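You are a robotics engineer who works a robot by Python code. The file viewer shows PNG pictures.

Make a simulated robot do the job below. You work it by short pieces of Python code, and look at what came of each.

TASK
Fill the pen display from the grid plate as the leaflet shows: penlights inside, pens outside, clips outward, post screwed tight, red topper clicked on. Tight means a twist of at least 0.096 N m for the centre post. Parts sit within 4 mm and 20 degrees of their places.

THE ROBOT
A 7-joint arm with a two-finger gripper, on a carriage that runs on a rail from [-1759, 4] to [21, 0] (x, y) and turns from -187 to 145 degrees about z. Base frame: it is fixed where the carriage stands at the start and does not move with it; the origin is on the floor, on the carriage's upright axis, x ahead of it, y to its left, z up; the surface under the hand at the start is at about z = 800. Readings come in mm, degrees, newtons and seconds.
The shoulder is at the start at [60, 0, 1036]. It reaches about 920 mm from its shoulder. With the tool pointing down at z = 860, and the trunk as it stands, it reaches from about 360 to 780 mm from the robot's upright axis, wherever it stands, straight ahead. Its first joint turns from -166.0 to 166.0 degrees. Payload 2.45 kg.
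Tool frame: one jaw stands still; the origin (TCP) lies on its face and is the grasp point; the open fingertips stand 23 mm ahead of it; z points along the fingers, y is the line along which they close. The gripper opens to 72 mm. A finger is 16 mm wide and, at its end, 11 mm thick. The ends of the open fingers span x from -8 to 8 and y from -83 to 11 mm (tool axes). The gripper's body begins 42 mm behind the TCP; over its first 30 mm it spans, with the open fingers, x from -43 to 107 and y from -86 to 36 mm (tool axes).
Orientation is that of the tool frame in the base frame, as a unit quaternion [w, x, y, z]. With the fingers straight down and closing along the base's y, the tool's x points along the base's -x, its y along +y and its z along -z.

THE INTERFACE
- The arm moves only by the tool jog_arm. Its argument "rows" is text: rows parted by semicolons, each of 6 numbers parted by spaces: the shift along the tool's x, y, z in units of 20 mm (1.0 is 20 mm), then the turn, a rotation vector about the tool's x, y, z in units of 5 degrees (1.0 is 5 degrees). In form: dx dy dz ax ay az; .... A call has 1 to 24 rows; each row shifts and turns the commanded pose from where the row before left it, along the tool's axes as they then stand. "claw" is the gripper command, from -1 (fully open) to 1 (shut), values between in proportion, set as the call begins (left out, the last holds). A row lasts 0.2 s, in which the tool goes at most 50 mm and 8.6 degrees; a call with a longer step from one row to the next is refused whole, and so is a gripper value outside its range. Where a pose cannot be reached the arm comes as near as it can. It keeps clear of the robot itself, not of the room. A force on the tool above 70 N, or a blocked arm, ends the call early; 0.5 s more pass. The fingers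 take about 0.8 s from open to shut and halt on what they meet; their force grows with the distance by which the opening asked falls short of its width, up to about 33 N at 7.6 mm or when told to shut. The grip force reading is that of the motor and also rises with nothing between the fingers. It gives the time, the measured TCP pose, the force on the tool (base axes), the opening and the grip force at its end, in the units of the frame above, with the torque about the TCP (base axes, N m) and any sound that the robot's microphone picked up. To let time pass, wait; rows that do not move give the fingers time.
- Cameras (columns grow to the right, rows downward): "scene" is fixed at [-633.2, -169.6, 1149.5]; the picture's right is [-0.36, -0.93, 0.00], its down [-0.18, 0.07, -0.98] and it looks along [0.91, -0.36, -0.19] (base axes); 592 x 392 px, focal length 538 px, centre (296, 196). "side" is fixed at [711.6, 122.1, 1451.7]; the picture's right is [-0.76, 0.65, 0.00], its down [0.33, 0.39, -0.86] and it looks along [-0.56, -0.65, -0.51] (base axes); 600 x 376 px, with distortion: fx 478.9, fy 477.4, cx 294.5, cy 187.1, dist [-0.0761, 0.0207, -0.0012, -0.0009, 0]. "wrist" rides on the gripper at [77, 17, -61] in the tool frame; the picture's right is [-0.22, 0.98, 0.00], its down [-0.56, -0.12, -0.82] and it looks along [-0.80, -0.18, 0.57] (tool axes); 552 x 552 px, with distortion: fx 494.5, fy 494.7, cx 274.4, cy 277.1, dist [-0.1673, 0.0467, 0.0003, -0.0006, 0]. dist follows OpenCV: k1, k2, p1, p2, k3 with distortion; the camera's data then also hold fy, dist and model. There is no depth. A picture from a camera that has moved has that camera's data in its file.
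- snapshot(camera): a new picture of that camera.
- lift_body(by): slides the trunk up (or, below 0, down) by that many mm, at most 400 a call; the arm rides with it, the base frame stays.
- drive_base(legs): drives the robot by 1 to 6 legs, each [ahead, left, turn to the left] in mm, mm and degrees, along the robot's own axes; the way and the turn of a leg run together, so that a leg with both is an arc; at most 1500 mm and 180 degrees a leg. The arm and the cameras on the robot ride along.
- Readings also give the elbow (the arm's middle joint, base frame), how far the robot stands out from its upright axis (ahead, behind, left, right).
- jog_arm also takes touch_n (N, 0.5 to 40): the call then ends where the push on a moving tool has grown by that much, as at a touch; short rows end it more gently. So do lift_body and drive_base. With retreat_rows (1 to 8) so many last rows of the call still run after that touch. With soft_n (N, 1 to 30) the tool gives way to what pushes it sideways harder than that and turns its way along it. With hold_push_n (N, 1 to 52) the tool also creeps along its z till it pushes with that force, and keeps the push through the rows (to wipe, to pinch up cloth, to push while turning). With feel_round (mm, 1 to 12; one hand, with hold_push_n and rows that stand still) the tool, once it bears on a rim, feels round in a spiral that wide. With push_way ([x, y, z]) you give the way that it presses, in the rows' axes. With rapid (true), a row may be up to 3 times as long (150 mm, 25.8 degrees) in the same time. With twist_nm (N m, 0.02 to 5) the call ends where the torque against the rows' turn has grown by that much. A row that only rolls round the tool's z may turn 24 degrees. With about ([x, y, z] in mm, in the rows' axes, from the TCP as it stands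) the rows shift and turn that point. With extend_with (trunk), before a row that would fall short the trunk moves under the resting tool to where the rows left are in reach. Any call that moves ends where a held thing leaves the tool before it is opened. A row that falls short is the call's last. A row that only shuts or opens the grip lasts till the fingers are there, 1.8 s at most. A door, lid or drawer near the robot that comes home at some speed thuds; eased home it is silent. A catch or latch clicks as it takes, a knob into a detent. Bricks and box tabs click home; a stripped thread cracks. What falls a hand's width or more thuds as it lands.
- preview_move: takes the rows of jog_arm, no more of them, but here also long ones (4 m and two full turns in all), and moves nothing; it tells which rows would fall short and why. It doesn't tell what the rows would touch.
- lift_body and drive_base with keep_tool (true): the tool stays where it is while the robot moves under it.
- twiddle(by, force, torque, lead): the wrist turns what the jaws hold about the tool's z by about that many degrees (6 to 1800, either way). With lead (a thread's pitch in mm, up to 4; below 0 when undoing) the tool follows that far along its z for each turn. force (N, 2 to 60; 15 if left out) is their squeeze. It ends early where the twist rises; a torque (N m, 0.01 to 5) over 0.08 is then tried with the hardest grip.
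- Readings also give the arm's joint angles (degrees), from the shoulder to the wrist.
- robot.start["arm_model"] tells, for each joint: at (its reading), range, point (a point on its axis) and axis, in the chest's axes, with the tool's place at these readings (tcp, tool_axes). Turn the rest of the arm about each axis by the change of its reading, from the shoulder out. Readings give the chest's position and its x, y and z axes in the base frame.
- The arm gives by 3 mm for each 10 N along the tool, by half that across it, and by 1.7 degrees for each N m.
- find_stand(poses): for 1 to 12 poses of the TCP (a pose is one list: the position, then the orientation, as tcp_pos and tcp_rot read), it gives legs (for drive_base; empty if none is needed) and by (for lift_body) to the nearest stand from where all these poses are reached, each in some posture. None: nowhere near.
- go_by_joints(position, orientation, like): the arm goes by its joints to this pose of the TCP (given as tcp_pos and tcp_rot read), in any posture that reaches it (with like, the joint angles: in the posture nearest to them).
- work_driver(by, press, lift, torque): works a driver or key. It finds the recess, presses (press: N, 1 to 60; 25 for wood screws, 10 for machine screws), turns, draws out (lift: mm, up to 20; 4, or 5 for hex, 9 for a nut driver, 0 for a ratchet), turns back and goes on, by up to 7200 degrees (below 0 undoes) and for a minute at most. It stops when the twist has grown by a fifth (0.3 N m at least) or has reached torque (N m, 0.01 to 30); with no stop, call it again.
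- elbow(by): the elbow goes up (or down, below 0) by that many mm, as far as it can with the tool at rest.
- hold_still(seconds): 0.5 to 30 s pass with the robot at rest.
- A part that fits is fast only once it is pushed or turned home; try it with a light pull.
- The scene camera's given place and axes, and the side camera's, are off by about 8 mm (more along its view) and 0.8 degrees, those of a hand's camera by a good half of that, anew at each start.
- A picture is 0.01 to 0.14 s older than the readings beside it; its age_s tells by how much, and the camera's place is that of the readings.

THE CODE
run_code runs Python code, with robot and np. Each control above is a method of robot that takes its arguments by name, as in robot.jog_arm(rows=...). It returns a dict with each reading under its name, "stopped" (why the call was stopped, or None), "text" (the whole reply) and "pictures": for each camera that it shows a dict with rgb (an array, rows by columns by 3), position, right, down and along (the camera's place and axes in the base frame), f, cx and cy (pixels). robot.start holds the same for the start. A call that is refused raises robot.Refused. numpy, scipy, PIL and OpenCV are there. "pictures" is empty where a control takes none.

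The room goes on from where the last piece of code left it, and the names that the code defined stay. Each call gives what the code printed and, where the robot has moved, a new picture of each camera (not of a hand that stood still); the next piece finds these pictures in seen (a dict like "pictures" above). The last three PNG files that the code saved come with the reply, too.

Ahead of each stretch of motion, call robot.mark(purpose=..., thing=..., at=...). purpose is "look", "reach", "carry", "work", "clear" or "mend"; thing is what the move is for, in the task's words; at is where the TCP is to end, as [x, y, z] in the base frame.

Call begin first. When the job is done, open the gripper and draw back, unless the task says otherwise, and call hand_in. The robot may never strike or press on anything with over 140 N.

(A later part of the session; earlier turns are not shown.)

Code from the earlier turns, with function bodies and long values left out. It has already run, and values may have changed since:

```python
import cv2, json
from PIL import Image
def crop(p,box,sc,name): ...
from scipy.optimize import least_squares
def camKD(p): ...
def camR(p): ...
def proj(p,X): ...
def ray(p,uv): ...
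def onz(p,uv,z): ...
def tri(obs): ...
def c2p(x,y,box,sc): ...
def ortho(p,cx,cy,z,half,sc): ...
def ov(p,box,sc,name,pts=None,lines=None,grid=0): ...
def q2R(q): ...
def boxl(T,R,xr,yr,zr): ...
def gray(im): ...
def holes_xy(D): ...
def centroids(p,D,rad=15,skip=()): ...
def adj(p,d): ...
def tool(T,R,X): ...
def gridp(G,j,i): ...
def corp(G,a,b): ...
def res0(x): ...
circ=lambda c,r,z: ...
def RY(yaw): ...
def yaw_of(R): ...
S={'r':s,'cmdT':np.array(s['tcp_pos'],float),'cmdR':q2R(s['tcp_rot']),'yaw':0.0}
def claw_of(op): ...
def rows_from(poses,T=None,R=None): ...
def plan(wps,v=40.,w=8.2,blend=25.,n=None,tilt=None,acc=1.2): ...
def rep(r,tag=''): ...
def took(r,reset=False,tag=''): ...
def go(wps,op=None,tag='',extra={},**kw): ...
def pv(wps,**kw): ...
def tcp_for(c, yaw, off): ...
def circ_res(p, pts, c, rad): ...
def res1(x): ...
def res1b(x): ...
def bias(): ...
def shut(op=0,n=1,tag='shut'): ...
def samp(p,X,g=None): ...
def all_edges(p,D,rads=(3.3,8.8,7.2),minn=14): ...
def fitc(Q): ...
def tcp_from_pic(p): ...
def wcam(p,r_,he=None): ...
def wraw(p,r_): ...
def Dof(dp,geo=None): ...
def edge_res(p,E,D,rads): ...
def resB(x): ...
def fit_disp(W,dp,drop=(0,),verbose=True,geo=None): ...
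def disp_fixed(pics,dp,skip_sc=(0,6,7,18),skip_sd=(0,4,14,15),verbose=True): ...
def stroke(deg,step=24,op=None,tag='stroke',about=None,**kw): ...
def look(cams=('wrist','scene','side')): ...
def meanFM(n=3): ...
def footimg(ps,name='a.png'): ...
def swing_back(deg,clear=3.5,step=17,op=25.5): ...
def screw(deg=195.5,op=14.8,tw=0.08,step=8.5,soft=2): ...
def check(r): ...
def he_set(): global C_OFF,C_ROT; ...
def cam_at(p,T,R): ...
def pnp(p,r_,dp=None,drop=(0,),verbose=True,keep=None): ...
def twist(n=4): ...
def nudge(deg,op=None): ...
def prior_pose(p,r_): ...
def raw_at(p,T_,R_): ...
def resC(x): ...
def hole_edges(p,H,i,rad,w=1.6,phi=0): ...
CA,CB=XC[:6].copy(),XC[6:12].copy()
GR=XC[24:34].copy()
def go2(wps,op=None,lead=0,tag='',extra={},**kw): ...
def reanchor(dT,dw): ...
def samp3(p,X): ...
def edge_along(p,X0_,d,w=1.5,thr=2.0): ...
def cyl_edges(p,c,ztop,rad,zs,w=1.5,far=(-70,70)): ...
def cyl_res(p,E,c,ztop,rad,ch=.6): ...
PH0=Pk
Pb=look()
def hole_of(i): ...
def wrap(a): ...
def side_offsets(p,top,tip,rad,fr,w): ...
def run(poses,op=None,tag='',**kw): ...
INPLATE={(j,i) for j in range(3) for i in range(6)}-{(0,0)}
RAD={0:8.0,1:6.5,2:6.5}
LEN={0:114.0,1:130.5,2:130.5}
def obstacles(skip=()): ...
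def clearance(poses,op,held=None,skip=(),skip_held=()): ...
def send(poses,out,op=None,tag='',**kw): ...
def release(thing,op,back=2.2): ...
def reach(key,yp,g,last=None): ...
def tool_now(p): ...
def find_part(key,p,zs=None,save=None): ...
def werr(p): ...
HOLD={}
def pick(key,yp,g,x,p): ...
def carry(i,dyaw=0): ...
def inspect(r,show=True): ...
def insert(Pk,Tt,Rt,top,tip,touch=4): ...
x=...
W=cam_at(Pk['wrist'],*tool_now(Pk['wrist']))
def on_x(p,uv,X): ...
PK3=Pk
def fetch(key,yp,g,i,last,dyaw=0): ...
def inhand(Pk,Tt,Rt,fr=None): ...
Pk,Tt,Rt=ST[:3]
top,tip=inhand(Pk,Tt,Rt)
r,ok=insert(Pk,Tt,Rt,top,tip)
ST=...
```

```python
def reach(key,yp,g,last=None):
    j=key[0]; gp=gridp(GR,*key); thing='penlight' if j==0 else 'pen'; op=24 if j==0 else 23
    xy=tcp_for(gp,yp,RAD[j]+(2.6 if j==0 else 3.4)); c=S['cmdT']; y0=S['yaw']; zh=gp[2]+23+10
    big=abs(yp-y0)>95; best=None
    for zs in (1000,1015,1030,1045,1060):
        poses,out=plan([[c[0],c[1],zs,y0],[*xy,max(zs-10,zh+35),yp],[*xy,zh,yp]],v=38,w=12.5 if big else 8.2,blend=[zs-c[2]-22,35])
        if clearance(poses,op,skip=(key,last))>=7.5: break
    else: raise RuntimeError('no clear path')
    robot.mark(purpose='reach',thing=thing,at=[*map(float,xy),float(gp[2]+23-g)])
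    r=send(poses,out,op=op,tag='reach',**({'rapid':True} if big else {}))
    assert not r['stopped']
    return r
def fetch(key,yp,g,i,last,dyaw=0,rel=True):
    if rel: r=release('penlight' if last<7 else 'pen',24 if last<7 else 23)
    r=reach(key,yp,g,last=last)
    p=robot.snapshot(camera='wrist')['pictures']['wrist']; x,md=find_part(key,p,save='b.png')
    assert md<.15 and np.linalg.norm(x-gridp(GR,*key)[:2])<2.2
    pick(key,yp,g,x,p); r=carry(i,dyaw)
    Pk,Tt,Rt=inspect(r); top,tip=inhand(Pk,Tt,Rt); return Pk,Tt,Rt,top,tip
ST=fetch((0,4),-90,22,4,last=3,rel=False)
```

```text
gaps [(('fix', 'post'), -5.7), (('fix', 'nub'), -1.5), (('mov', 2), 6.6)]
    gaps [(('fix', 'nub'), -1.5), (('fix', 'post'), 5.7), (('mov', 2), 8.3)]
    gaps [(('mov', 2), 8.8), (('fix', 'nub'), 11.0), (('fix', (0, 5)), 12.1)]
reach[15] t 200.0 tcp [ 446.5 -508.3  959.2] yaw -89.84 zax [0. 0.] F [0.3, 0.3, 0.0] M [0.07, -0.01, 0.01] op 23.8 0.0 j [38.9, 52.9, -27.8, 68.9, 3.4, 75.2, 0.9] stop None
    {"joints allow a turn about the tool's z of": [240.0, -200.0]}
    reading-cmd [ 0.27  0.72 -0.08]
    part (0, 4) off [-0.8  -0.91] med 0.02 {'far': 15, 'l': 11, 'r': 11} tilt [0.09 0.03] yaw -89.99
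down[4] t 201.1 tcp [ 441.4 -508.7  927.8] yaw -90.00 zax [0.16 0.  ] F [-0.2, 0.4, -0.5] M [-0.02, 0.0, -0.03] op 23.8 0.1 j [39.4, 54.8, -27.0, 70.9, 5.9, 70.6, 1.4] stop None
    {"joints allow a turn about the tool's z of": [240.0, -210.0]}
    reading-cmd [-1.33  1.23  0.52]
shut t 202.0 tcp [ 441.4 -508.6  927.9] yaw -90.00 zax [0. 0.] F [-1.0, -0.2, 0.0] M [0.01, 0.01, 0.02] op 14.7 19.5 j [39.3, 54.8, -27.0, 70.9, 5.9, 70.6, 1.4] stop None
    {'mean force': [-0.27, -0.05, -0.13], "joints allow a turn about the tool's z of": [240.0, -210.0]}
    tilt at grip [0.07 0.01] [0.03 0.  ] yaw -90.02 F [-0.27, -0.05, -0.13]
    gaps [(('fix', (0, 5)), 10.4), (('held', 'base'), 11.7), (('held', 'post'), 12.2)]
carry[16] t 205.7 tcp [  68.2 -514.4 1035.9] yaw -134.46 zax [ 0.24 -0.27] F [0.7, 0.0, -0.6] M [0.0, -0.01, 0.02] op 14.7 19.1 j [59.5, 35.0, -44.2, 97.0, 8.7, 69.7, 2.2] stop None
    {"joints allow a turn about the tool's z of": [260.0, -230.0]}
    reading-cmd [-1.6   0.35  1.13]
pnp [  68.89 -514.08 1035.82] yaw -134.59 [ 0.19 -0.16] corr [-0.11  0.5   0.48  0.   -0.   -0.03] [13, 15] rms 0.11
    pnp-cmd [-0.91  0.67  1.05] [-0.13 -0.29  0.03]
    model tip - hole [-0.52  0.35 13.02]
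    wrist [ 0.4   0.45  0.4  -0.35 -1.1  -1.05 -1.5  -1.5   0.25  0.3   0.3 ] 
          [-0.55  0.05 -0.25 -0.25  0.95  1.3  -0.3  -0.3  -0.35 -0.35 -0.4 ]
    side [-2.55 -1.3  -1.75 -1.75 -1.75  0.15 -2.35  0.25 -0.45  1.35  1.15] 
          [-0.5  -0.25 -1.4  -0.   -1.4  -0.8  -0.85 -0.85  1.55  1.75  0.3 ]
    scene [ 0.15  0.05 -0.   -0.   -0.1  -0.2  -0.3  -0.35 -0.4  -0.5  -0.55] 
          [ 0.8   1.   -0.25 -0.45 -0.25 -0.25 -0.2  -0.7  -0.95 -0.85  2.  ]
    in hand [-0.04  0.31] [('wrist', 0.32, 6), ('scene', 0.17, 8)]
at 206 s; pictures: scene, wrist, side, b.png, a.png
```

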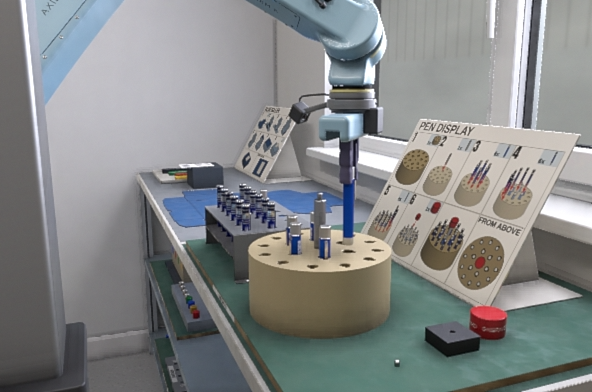

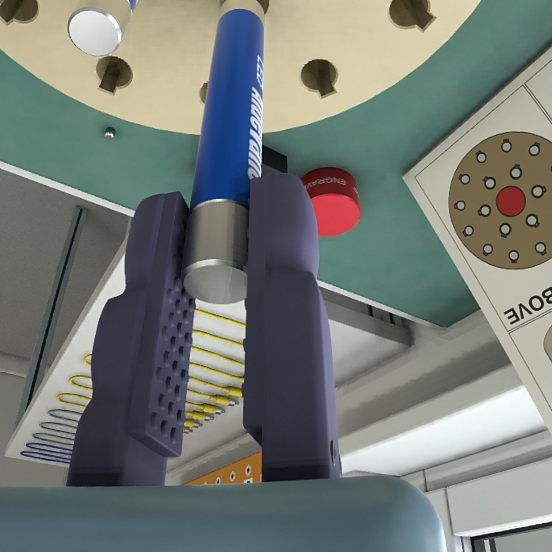

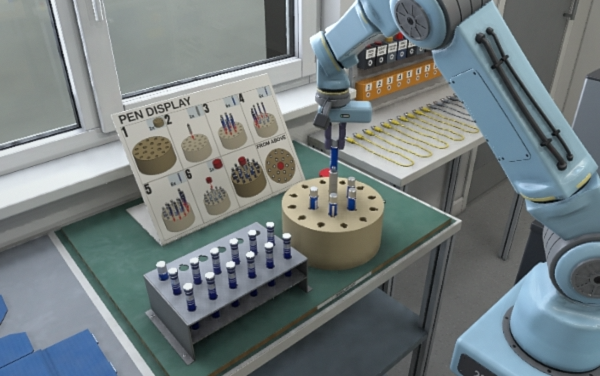

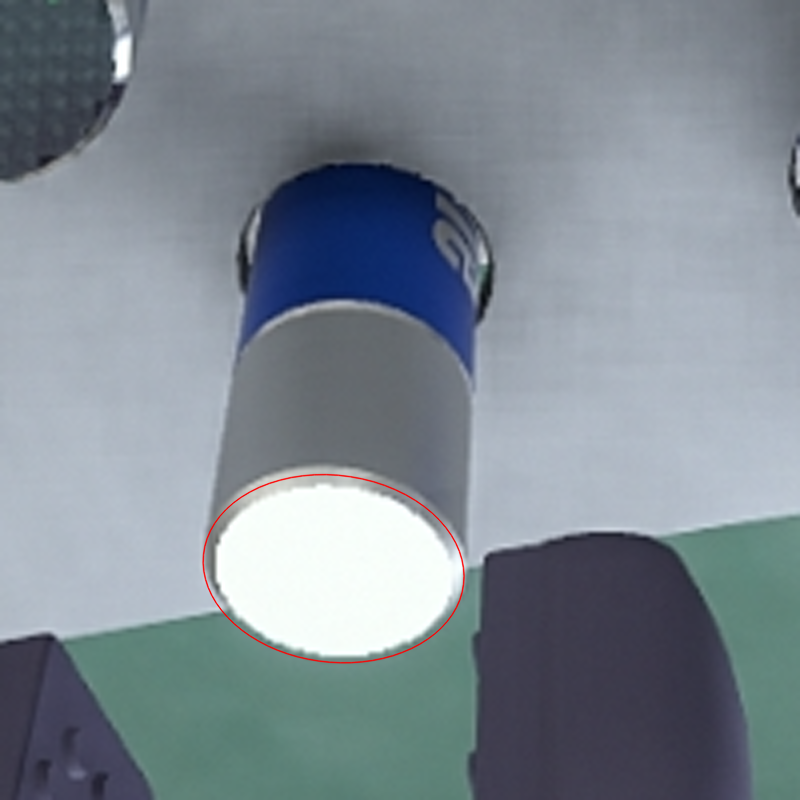

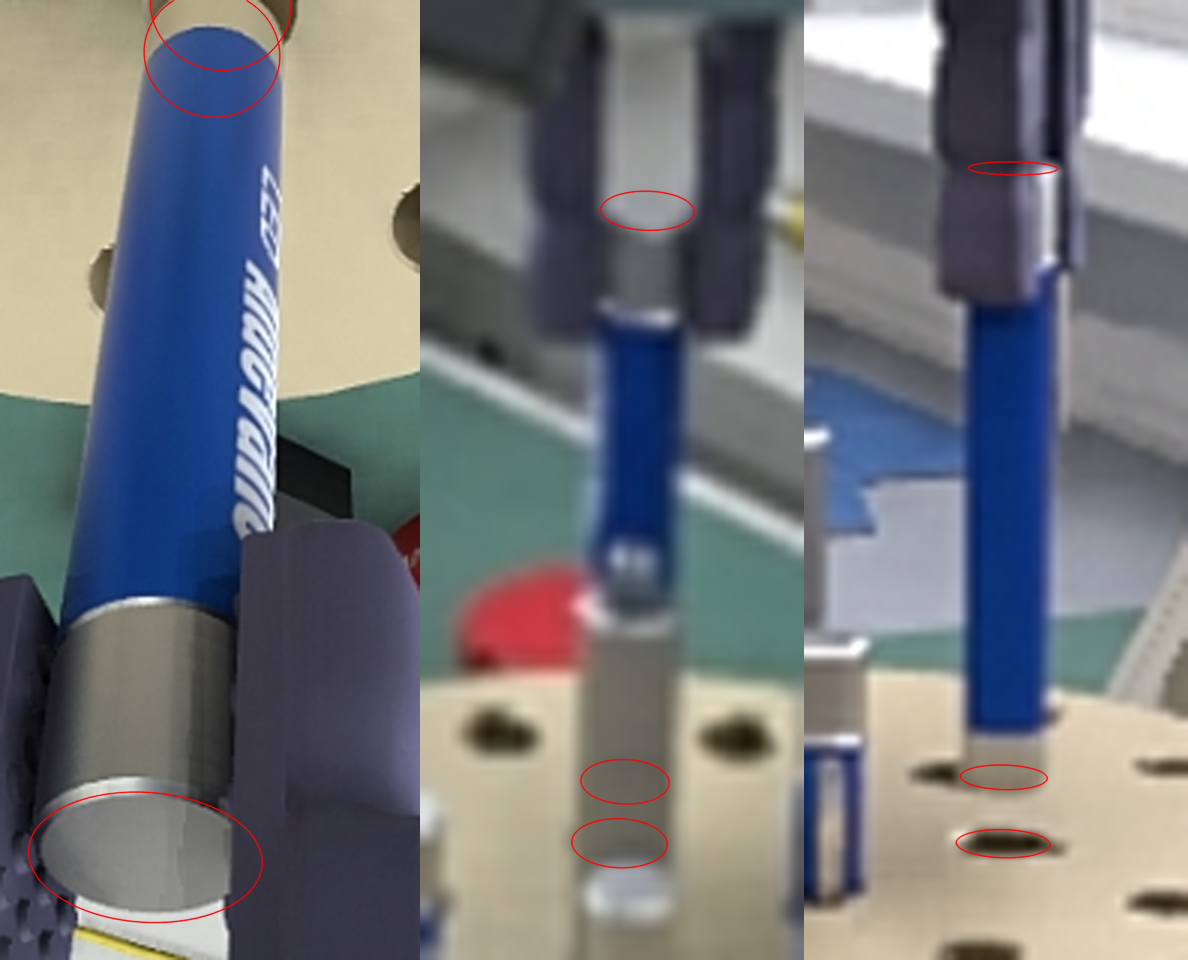

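```python
r,ok=insert(*ST)
if ok: ST=fetch((0,5),-90,22,5,last=4)
```

```text
tip-hole [-0.33  0.1  13.02] turn [0.29 0.29] -0.02 shift [ 0.91 -0.67]
insert t 210.1 tcp [  71.7 -515.3  955.6] yaw -134.46 zax [-0.3   0.12] F [-0.5, -0.9, -0.1] M [0.0, 0.01, -0.01] op 14.7 19.1 j [61.6, 41.4, -40.3, 101.6, 18.2, 58.1, 1.5] stop stopped in row 13: the force on the tool changed by as much as was asked; the commanded pose now lies on the row's line, as far along as the tool got
    {"joints allow a turn about the tool's z of": [260.0, -240.0], 'stopped in row 13': "the force on the tool changed by as much as was asked; the commanded pose now lies on the row's line, as far along as the tool got"}
    seat error 2.1 OK
release t 211.0 tcp [  72.2 -517.4  956.5] yaw -134.46 zax [-0.3   0.12] F [0.4, 0.7, 0.4] M [-0.02, 0.02, 0.0] op 24.0 0.2 j [61.5, 41.5, -40.3, 101.2, 18.0, 58.4, 1.8] stop None
    {"joints allow a turn about the tool's z of": [260.0, -240.0]}
    gaps [(('mov', 'post'), -0.3), (('mov', 'nub'), 4.7), (('mov', 3), 9.6)]
    gaps [(('mov', 'nub'), 4.1), (('mov', 'post'), 9.1), (('mov', 3), 9.6)]
    gaps [(('mov', 3), 9.6), (('mov', 'nub'), 13.2), (('mov', 'post'), 18.8)]
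reach[15] t 214.5 tcp [ 486.5 -508.4  960.9] yaw -90.16 zax [ 0.08 -0.08] F [0.0, -0.8, 0.0] M [0.02, -0.01, 0.01] op 24.0 0.1 j [38.2, 56.8, -27.0, 59.9, 1.0, 80.8, 3.9] stop None
    {"joints allow a turn about the tool's z of": [230.0, -200.0]}
    reading-cmd [0.29 0.62 1.62]
    part (0, 5) off [-1.08 -0.3 ] med 0.03 {'far': 15, 'l': 11, 'r': 11} tilt [0.05 0.04] yaw -90.16
down[4] t 215.8 tcp [ 481.9 -506.7  929.6] yaw -90.08 zax [ 0.08 -0.08] F [1.0, -0.1, -0.1] M [0.03, -0.03, -0.01] op 24.0 0.0 j [38.3, 58.2, -26.3, 62.8, 3.5, 75.5, 4.6] stop None
    {"joints allow a turn about the tool's z of": [230.0, -210.0]}
    reading-cmd [-0.53  2.62  2.32]
shut t 216.7 tcp [ 481.6 -506.8  929.5] yaw -89.68 zax [ 0.   -0.16] F [-0.6, -0.9, 0.3] M [-0.01, 0.01, -0.03] op 14.7 19.3 j [38.4, 58.2, -26.2, 62.8, 3.4, 75.5, 4.2] stop None
    {'mean force': [0.35, 0.0, 0.07], "joints allow a turn about the tool's z of": [230.0, -210.0]}
    tilt at grip [ 0.07 -0.13] [0.05 0.04] yaw -89.71 F [0.35, 0.0, 0.07]
    gaps [(('held', 'base'), 11.8), (('held', 6), 16.9), (('held', 'post'), 24.9)]
carry[16] t 220.3 tcp [ 115.3 -517.2 1035.7] yaw -74.79 zax [-0.16 -0.02] F [-0.3, 0.8, -0.6] M [0.01, 0.01, 0.01] op 14.7 19.1 j [64.6, 31.8, -28.2, 95.7, -1.0, 66.6, -42.1] stop None
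    {"joints allow a turn about the tool's z of": [310.0, -170.0]}
    reading-cmd [0.13 1.4  0.93]
pnp [ 114.77 -517.22 1035.33] yaw -74.93 [-0.06  0.02] corr [-0.47  0.68  0.09  0.02  0.02  0.01] [15, 17] rms 0.27
    pnp-cmd [-0.41  1.38  0.56] [ 0.04 -0.01 -0.35]
    model tip - hole [-0.54  1.46 12.57]
    wrist [-0.75  0.6  -0.05  0.45 -1.5   0.45  0.45  0.35  0.45  0.55  0.55] 
          [-0.55 -0.9  -0.5  -0.55  1.2   0.35 -0.6  -0.6  -0.6  -0.6  -0.65]
    side [ 1.7  -0.9  -1.05 -2.4  -2.7  -0.35 -2.75 -0.4  -0.75 -0.75  1.1 ] 
          [-1.15 -1.05 -0.95 -0.9  -0.8  -0.75 -0.5  -0.65 -2.2  -0.8  -0.35]
    scene [-0.25 -0.35 -0.35 -0.4  -0.5  -0.6  -0.6  -0.6  -0.65 -0.4  -0.65] 
          [ 0.75 -0.35 -0.4  -0.55 -0.45 -0.25 -0.15 -0.1  -0.1   1.65 -2.5 ]
    in hand [-0.83  0.34] [('wrist', 0.56, 10), ('side', 0.04, 6), ('scene', -0.27, 5)]
at 220 s; pictures: scene, wrist, side, b.png, a.png
```

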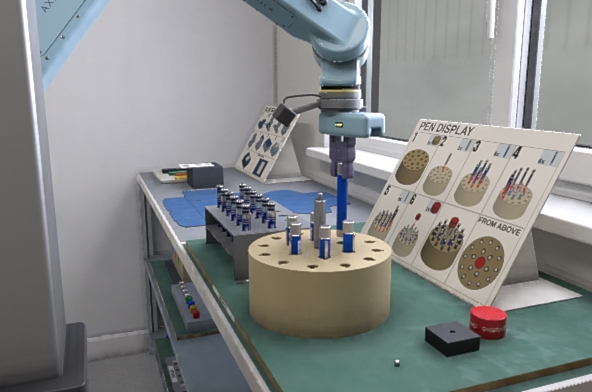

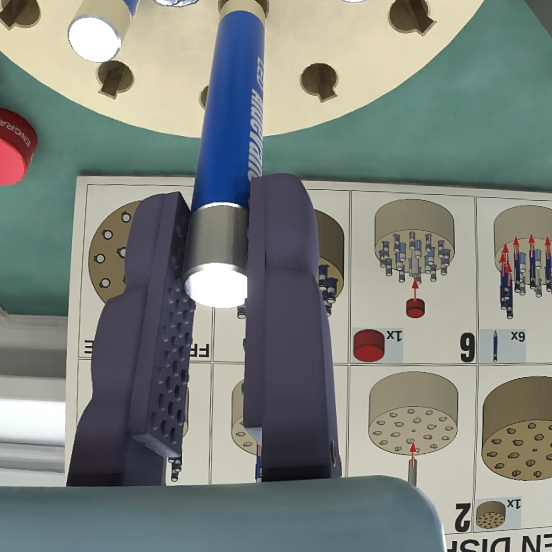

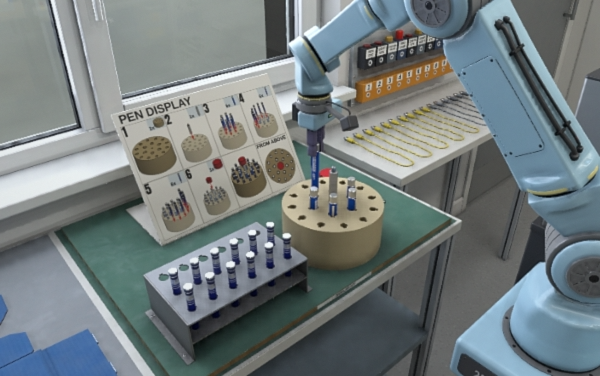

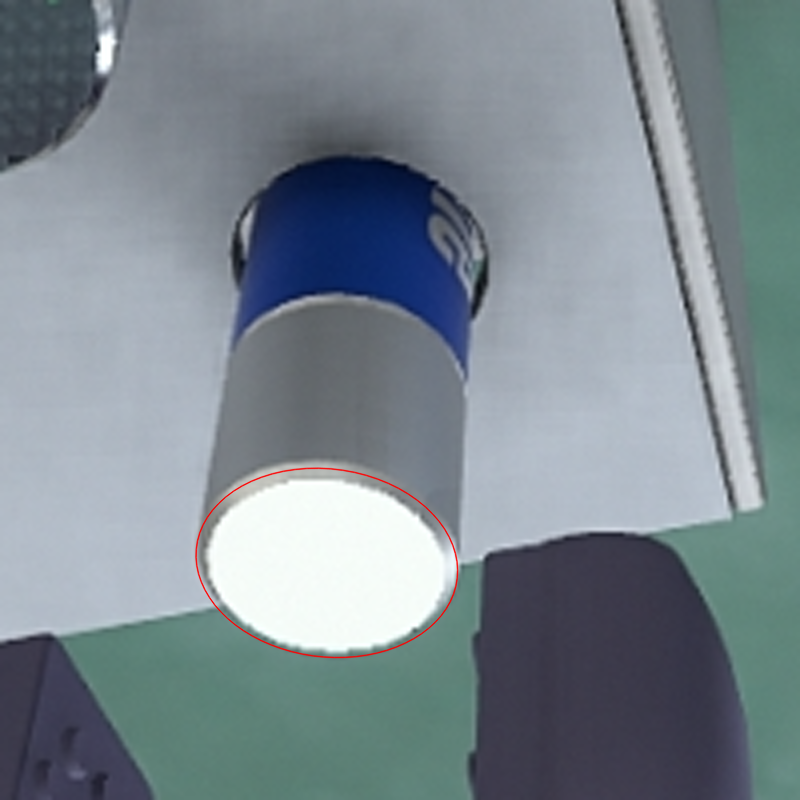

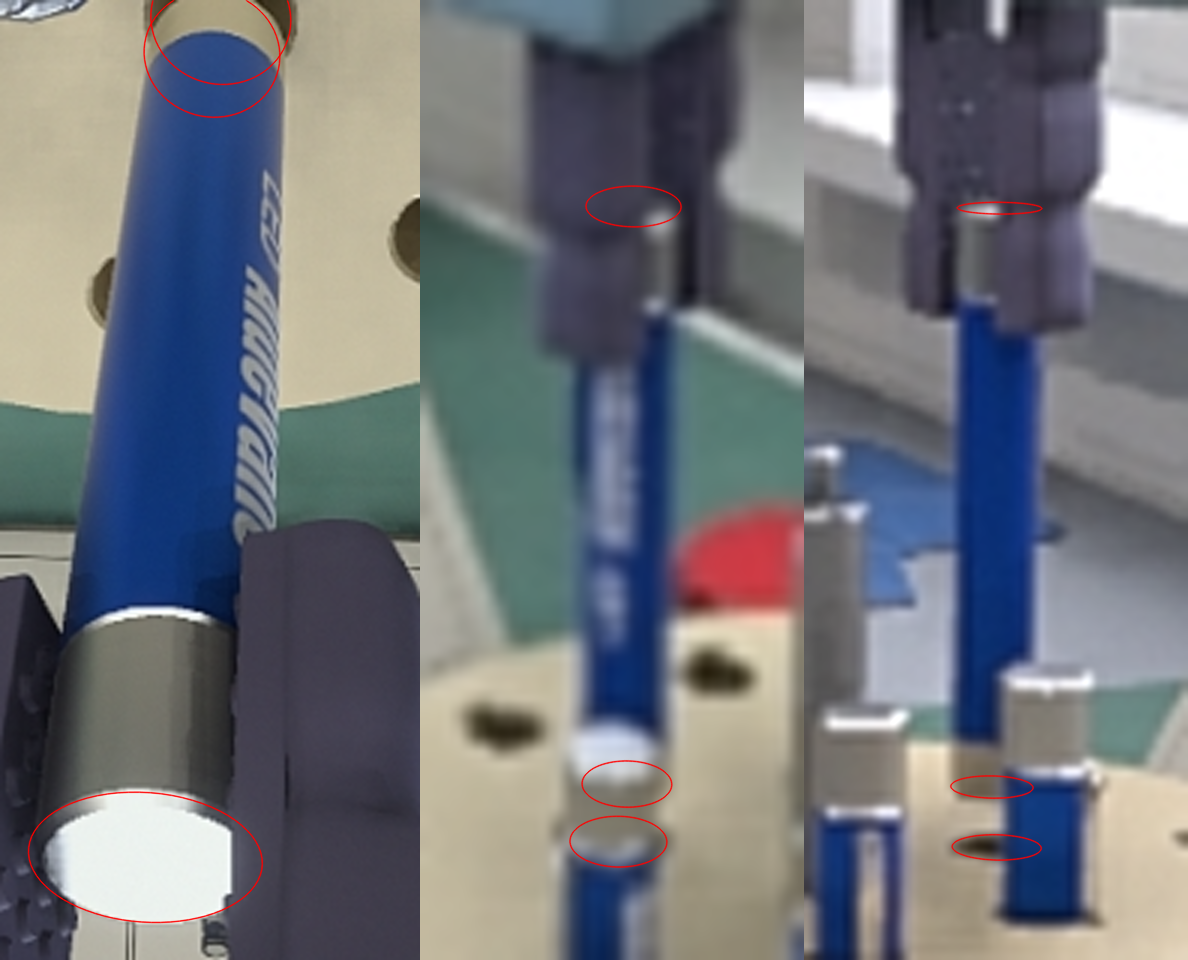

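```python
r,ok=insert(*ST)
S['cmdT'][2]=r['tcp_pos'][2]
p=PK3['wrist']; T_=np.r_[tcp_for(gridp(GR,0,2),0,10.6),GR[4]+33]; W=cam_at(p,T_,tcp_from_pic(p)[1])
gp=gridp(GR,1,2); zz=np.arange(1,44,1.5)
o=side_offsets(W,gp+[0,-.3,0],gp+[0,-.3,-100],6.8,zz/100,1.8)
print(np.c_[zz,6.8+o.mean(1),(o[:,0]-o[:,1])/2])
ov(PH0['wrist'],(60,0,200,80),5,'c.png'); ov(Pb['wrist'],(330,0,552,200),4,'a.png')
```

```text
tip-hole [ 0.    0.74 12.57] turn [0.34 0.21] 0.63 shift [ 0.4  -1.35]
insert t 224.9 tcp [ 115.4 -519.5  955.2] yaw -73.83 zax [-0.07 -0.09] F [0.3, 0.9, 0.2] M [0.02, -0.04, 0.0] op 14.7 19.0 j [66.7, 38.2, -25.1, 100.1, 6.8, 54.0, -42.2] stop stopped in row 13: the force on the tool changed by as much as was asked; the commanded pose now lies on the row's line, as far along as the tool got
    {"joints allow a turn about the tool's z of": [310.0, -180.0], 'stopped in row 13': "the force on the tool changed by as much as was asked; the commanded pose now lies on the row's line, as far along as the tool got"}
    seat error 1.7 OK
[[ 1.    7.47 -0.77]
 [ 2.5   7.17 -1.02]
 [ 4.    7.   -1.3 ]
 [ 5.5   6.    0.3 ]
 [ 7.    6.27 -0.82]
 [ 8.5   5.87  0.37]
 [10.    7.   -0.95]
 [11.5   6.97 -1.37]
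 [13.    5.5  -0.5 ]
 [14.5   5.7   0.05]
 [16.    7.22 -1.37]
 [17.5   7.05 -1.5 ]
 [19.    5.52 -0.52]
 [20.5   5.    0.  ]
 [22.    5.67 -0.67]
 [23.5   5.5  -0.5 ]
 [25.    6.52 -1.52]
 [26.5   6.07  0.07]
 [28.    5.9  -0.2 ]
 [29.5   5.72 -0.37]
 [31.    5.65  0.1 ]
 [32.5   5.55 -0.4 ]
 [34.    5.2   0.05]
 [35.5   5.47  0.17]
 [37.    5.35 -0.35]
 [38.5   5.1   0.1 ]
 [40.    6.17  1.07]
 [41.5   7.47 -0.97]
 [43.    7.42 -0.87]]
at 225 s; pictures: scene, wrist, side, c.png, a.png
```

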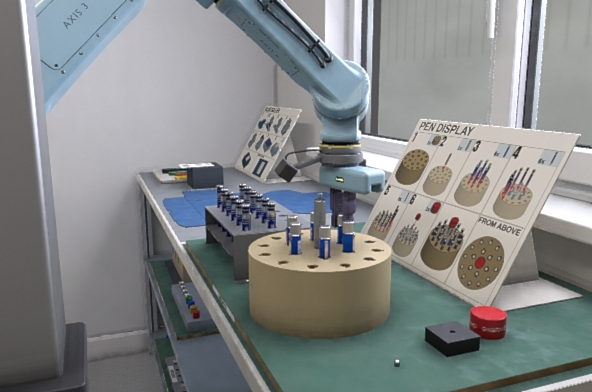

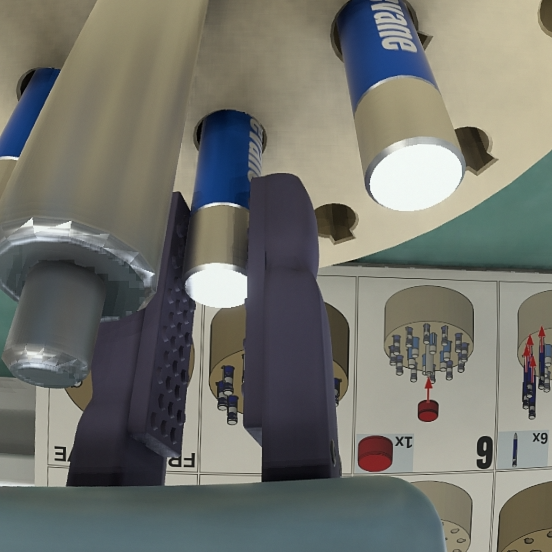

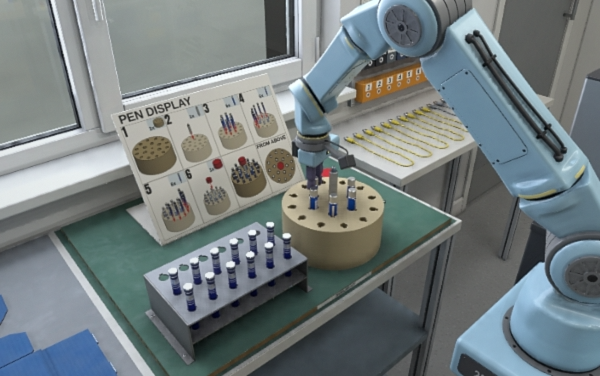

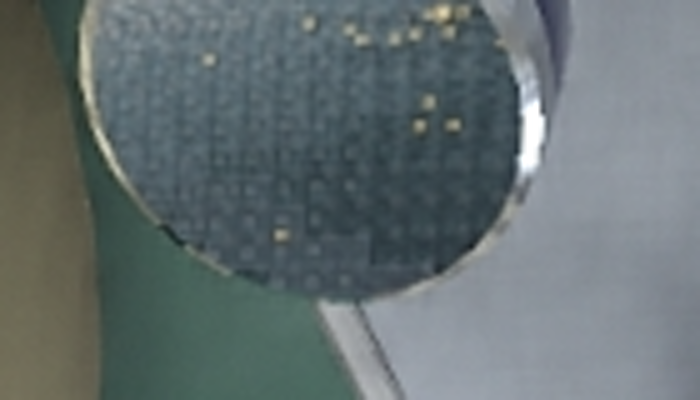

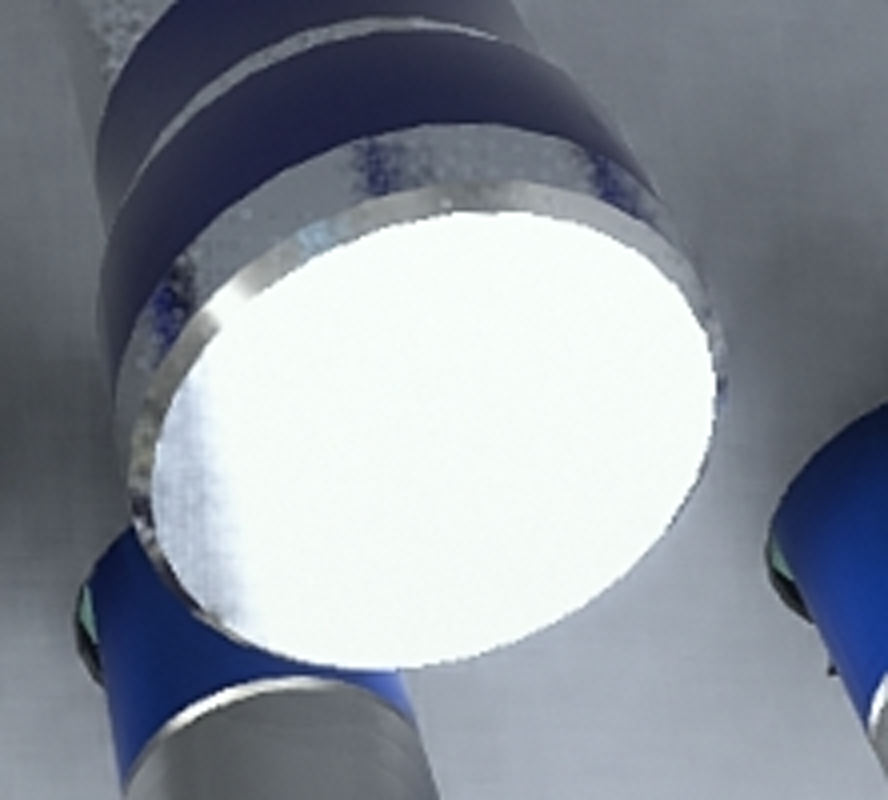

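```python
r=release('penlight',24); dz1=r['tcp_pos'][2]-S['cmdT'][2]
r=reach((1,0),-90,22,last=5)
Pk=look(); p=Pk['wrist']; print(dz1,tcp_from_pic(p)[0]-S['cmdT'])
W=cam_at(p,*tool_now(p)); gp=gridp(GR,1,0)
ov(W,(140,10,300,220),5.5,'a.png',lines=[circ(gp,7.4,gp[2])])
ov(W,(300,0,470,200),5.5,'b.png')
```

```text
release t 225.8 tcp [ 116.9 -518.4  955.9] yaw -73.83 zax [-0.07 -0.09] F [0.1, 0.0, -0.3] M [0.02, 0.0, 0.0] op 23.9 0.0 j [66.4, 38.1, -25.1, 100.1, 6.7, 54.2, -42.0] stop None
    {"joints allow a turn about the tool's z of": [310.0, -180.0]}
    gaps [(('fix', 6), 10.7), (('mov', 4), 11.0), (('fix', (1, 1)), 13.5)]
reach[8] t 227.9 tcp [ 285.  -462.2  975.2] yaw -89.84 zax [ 0.08 -0.24] F [0.4, -0.2, -0.1] M [0.01, 0.01, -0.01] op 22.8 0.0 j [43.2, 36.3, -30.0, 101.3, 8.4, 56.6, -9.4] stop None
    {"joints allow a turn about the tool's z of": [280.0, -220.0]}
    reading-cmd [-0.62 -1.19 -0.2 ]
-0.29354956936606413 [-0.45 -1.38 -1.32]
at 228 s; pictures: scene, wrist, side, a.png, b.png
```

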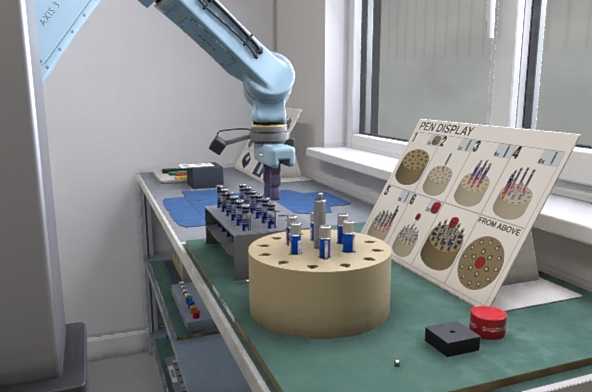

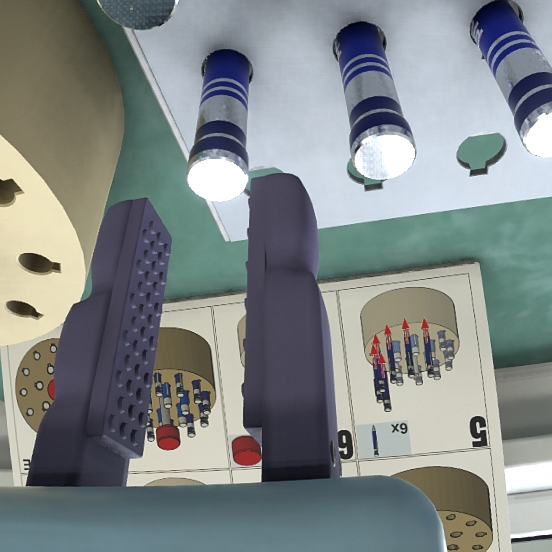

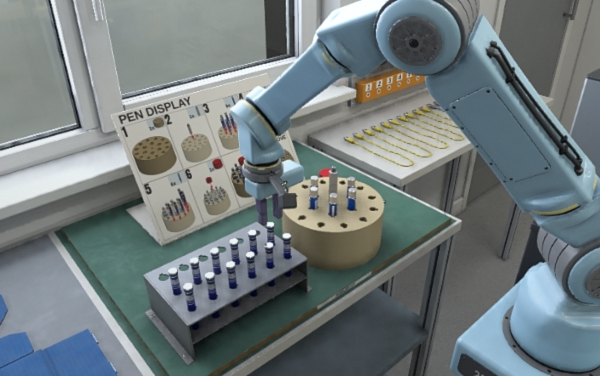

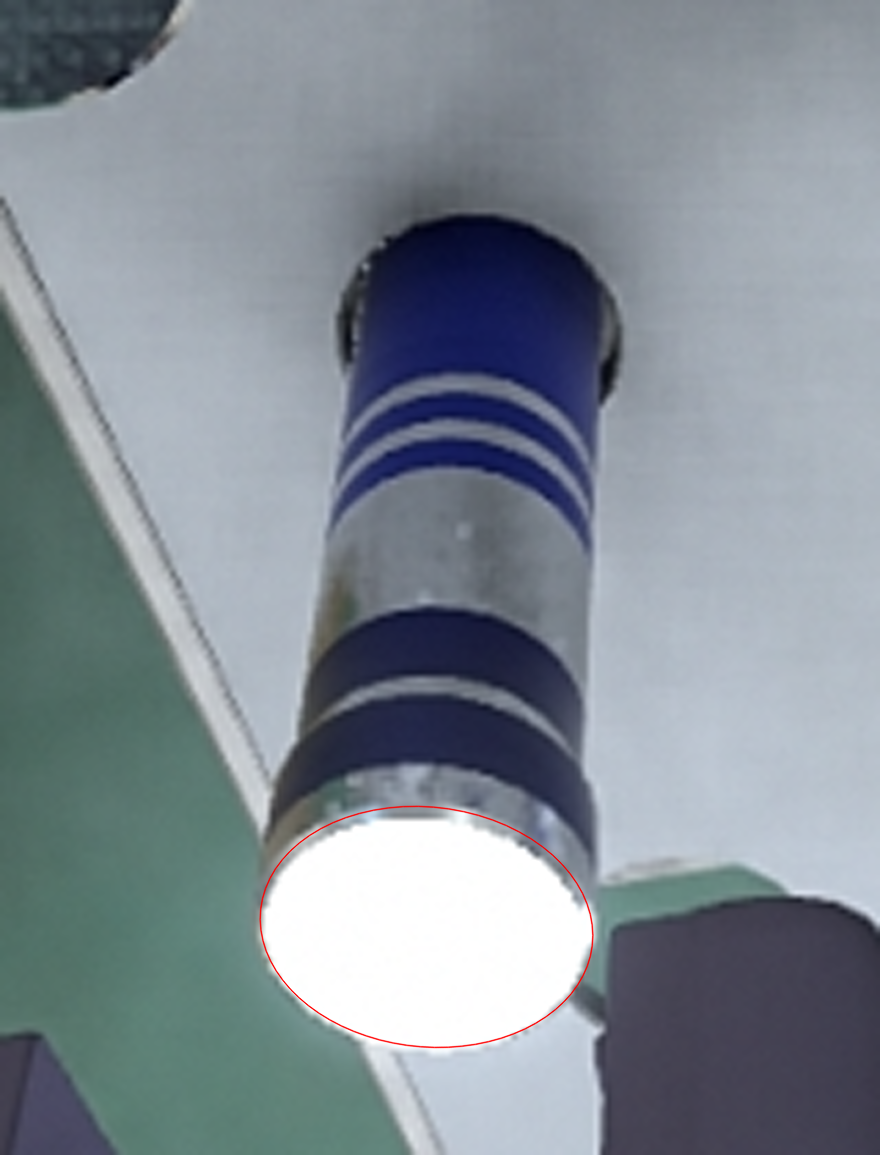

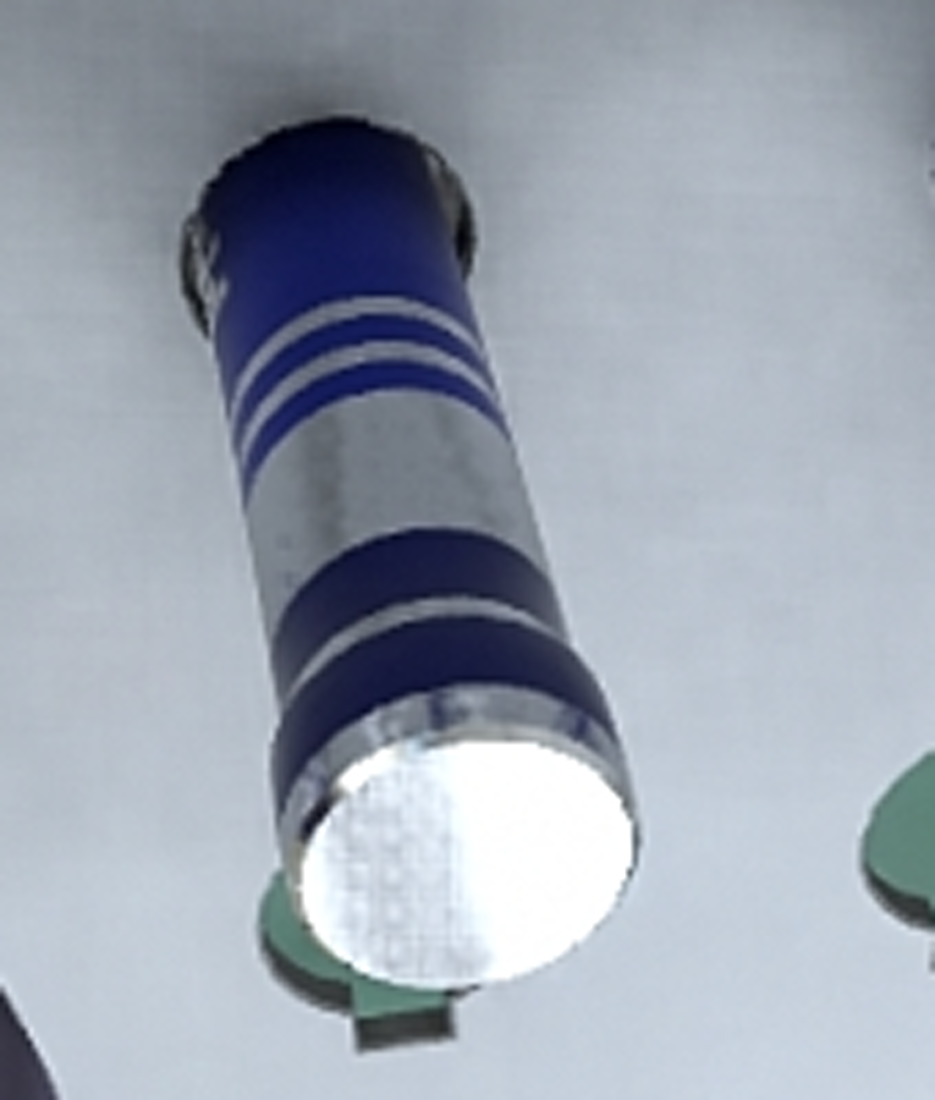

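```python
_find_light=find_part
def find_part(key,p,save=None):
    if key[0]==0: return _find_light(key,p,save=save)
    T_,R_=tool_now(p); W=cam_at(p,T_,R_); gp=gridp(GR,*key); x=np.r_[gp[:2],gp[2]]
    z1=-np.arange(3.5,7,.7); z2=-np.r_[np.arange(10.5,14.5,.8),np.arange(36,43,1.5)]
    for w_ in (1.5,.7):
        E1=cyl_edges(W,x,x[2],7.5,x[2]+z1,w=w_); E2=cyl_edges(W,x,x[2],6.5,x[2]+z2,w=w_); E2['far']=np.zeros((0,2))
        f=least_squares(lambda x:np.r_[cyl_res(W,E1,x,x[2],7.5),cyl_res(W,E2,x,x[2],6.5),(x[2]-gp[2])/5],x,loss='soft_l1',f_scale=.08); x=f.x
    print('    part',key,'off',x-gp,'med %.2f'%np.median(abs(f.fun)),'tilt',np.degrees(R_[:2,2]),'yaw %.2f'%yaw_of(R_))
    if save: ov(W,(130,20,330,220),4,save,lines=[circ(x,7.5,x[2])])
    return x[:2],np.median(abs(f.fun))
GRAD={0:8.0,1:7.5,2:7.5}
def pick(key,yp,g,x,p):
    j=key[0]; gp=gridp(GR,*key); e=werr(p); zg=gp[2]+23-g
    a1=tcp_for(x,yp,GRAD[j]+2.3); a2=tcp_for(x,yp,GRAD[j]-.2); ywc=yp-e[2]; c=S['cmdT']
    poses,out=plan([[*a1,c[2]-8,ywc],[*a1,zg+3,ywc],[*a2,zg,ywc]],v=14,blend=[4,3],tilt=[-e[0],-e[1],0])
    r=send(poses,out,tag='down'); assert not r['stopped']
    pa=robot.snapshot(camera='wrist')['pictures']['wrist']
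    r=shut(8.0)
    pb=robot.snapshot(camera='wrist')['pictures']['wrist']; Rp=tcp_from_pic(pb)[1]
    print('    tilt at grip',np.degrees(tcp_from_pic(pa)[1][:2,2]),np.degrees(Rp[:2,2]),'yaw %.2f'%yaw_of(Rp),'F',r['mean force'])
    assert 11<r['opening']<15.5, r['opening']
    HOLD.clear(); HOLD.update(key=key,yp=yp,g=g,Rp=Rp,pa=pa,pb=pb,zt=23-g+LEN[j],y=-(GRAD[j]-.4),tilt=[-e[0],-e[1],0],op=r['opening']); INPLATE.discard(key)
reanchor([0,0,-.5],[0,0,0])
x,md=find_part((1,0),p,save='b.png')
assert md<.15
pick((1,0),-90,22,x,p)
Image.fromarray(np.hstack([cv2.resize(np.ascontiguousarray(HOLD[k]['rgb'][80:330,150:290]),None,fx=4,fy=4,interpolation=cv2.INTER_CUBIC) for k in('pa','pb')])).save('a.png')
```

```text
part (1, 0) off [0.86 2.57 2.8 ] med 0.08 tilt [ 0.25 -0.18] yaw -90.01
down[4] t 228.9 tcp [ 283.1 -457.   945.3] yaw -89.84 zax [-0.16 -0.  ] F [-0.3, -0.8, -0.3] M [0.01, 0.01, 0.03] op 22.8 0.1 j [43.9, 38.7, -28.7, 103.4, 11.5, 51.8, -9.5] stop None
    {"joints allow a turn about the tool's z of": [280.0, -220.0]}
    reading-cmd [-0.78  1.44  1.9 ]
shut t 229.7 tcp [ 283.2 -457.   945.4] yaw -89.84 zax [-0.16 -0.  ] F [-0.3, -0.5, 1.0] M [-0.01, 0.01, -0.01] op 13.6 26.1 j [43.9, 38.7, -28.7, 103.4, 11.4, 51.8, -9.4] stop None
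    {'mean force': [-0.22, -0.2, 0.07], "joints allow a turn about the tool's z of": [280.0, -220.0]}
    tilt at grip [-0.12 -0.05] [-0.17 -0.06] yaw -89.95 F [-0.22, -0.2, 0.07]
at 230 s; pictures: scene, wrist, side, b.png, a.png
```

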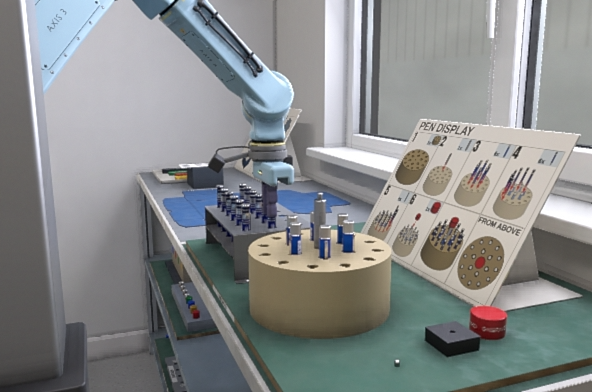

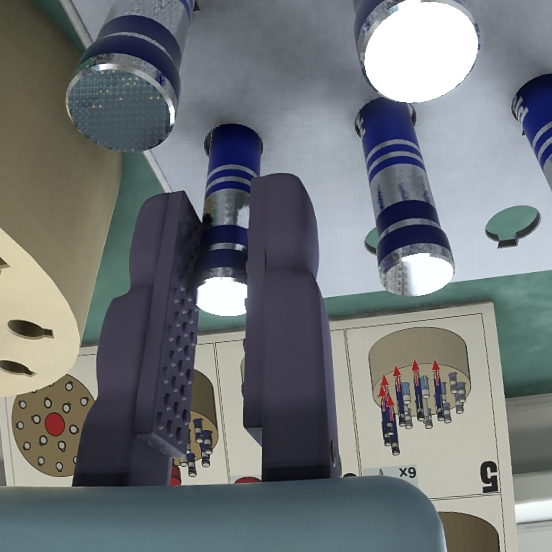

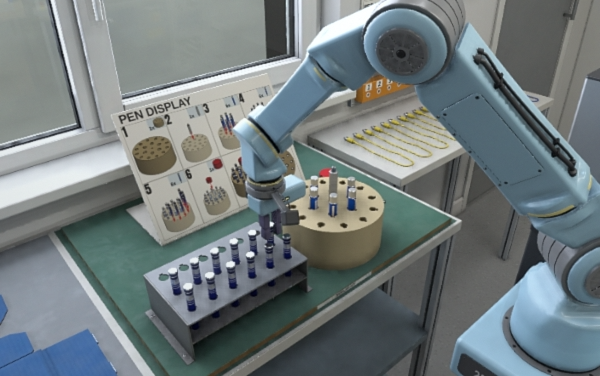

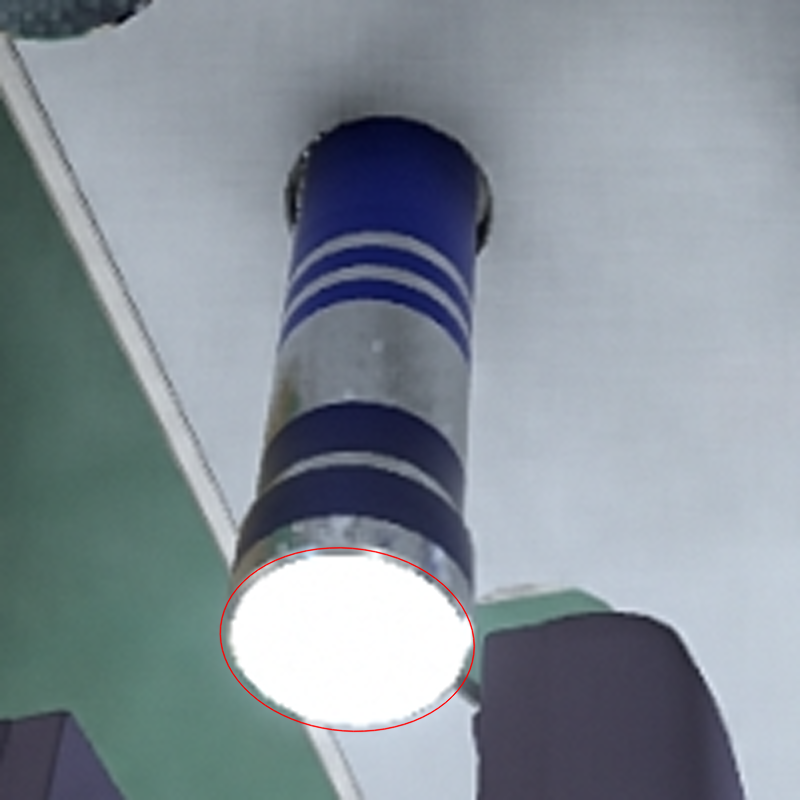

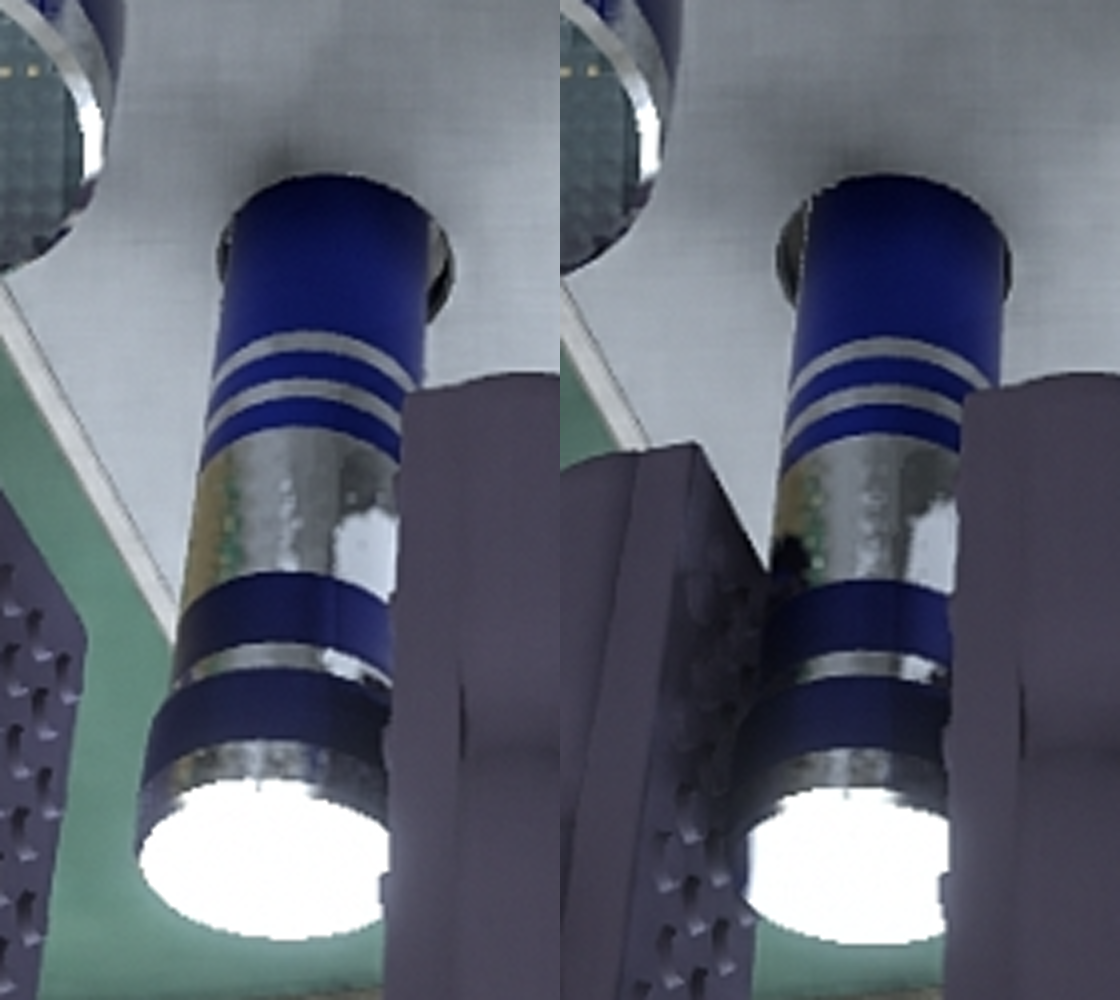

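```python
PEN0=Pk; Th=np.r_[tcp_for(gridp(GR,1,0),-90,9.9),GR[5]+33-.5]; Wh=cam_at(p,Th,tcp_from_pic(p)[1])
z1=-np.arange(3.5,7,.7); z2=-np.r_[np.arange(10.5,14.5,.8),np.arange(36,43,1.5)]
x=np.r_[gridp(GR,1,0),7.5,6.5,.5]
def pen_edges(W,c,zt,w_,r1=7.5,r2=6.5):
    E1=cyl_edges(W,c,zt,r1,zt+z1,w=w_); E2=cyl_edges(W,c,zt,r2,zt+z2,w=w_); E2['far']=np.zeros((0,2)); return E1,E2
for w_ in (1.3,.7):
    Es=[pen_edges(Wh,x[:2]+[40*i,0],x[2],w_,x[3],x[4]) for i in range(3)]
    f=least_squares(lambda x:np.concatenate([np.r_[cyl_res(Wh,E1,x[:2]+[40*i,0],x[2],x[3],x[5]),cyl_res(Wh,E2,x[:2]+[40*i,0],x[2],x[4])] for i,(E1,E2) in enumerate(Es)]),x,loss='soft_l1',f_scale=.08); x=f.x
print(x-np.r_[gridp(GR,1,0),0,0,0],np.median(abs(f.fun)))
im=cv2.resize(p['rgb'][:220,150:],None,fx=3.5,fy=3.5,interpolation=cv2.INTER_CUBIC)
for Ee in Es:
  for E in Ee:
    for e in E.values():
        for q in e: cv2.circle(im,tuple(((q-[150,0]+.5)*3.5-.5).round().astype(int)),2,(255,0,0),-1)
Image.fromarray(im).save('a.png')
print('pen in tool',S['cmdR'].T@(x[:3]-S['cmdT']))
```

```text
[0.11 0.47 0.12 7.5  6.71 0.2 ] 0.10438389222053424
pen in tool [-2.1  -8.05  0.91]
at 230 s; pictures: a.png
```

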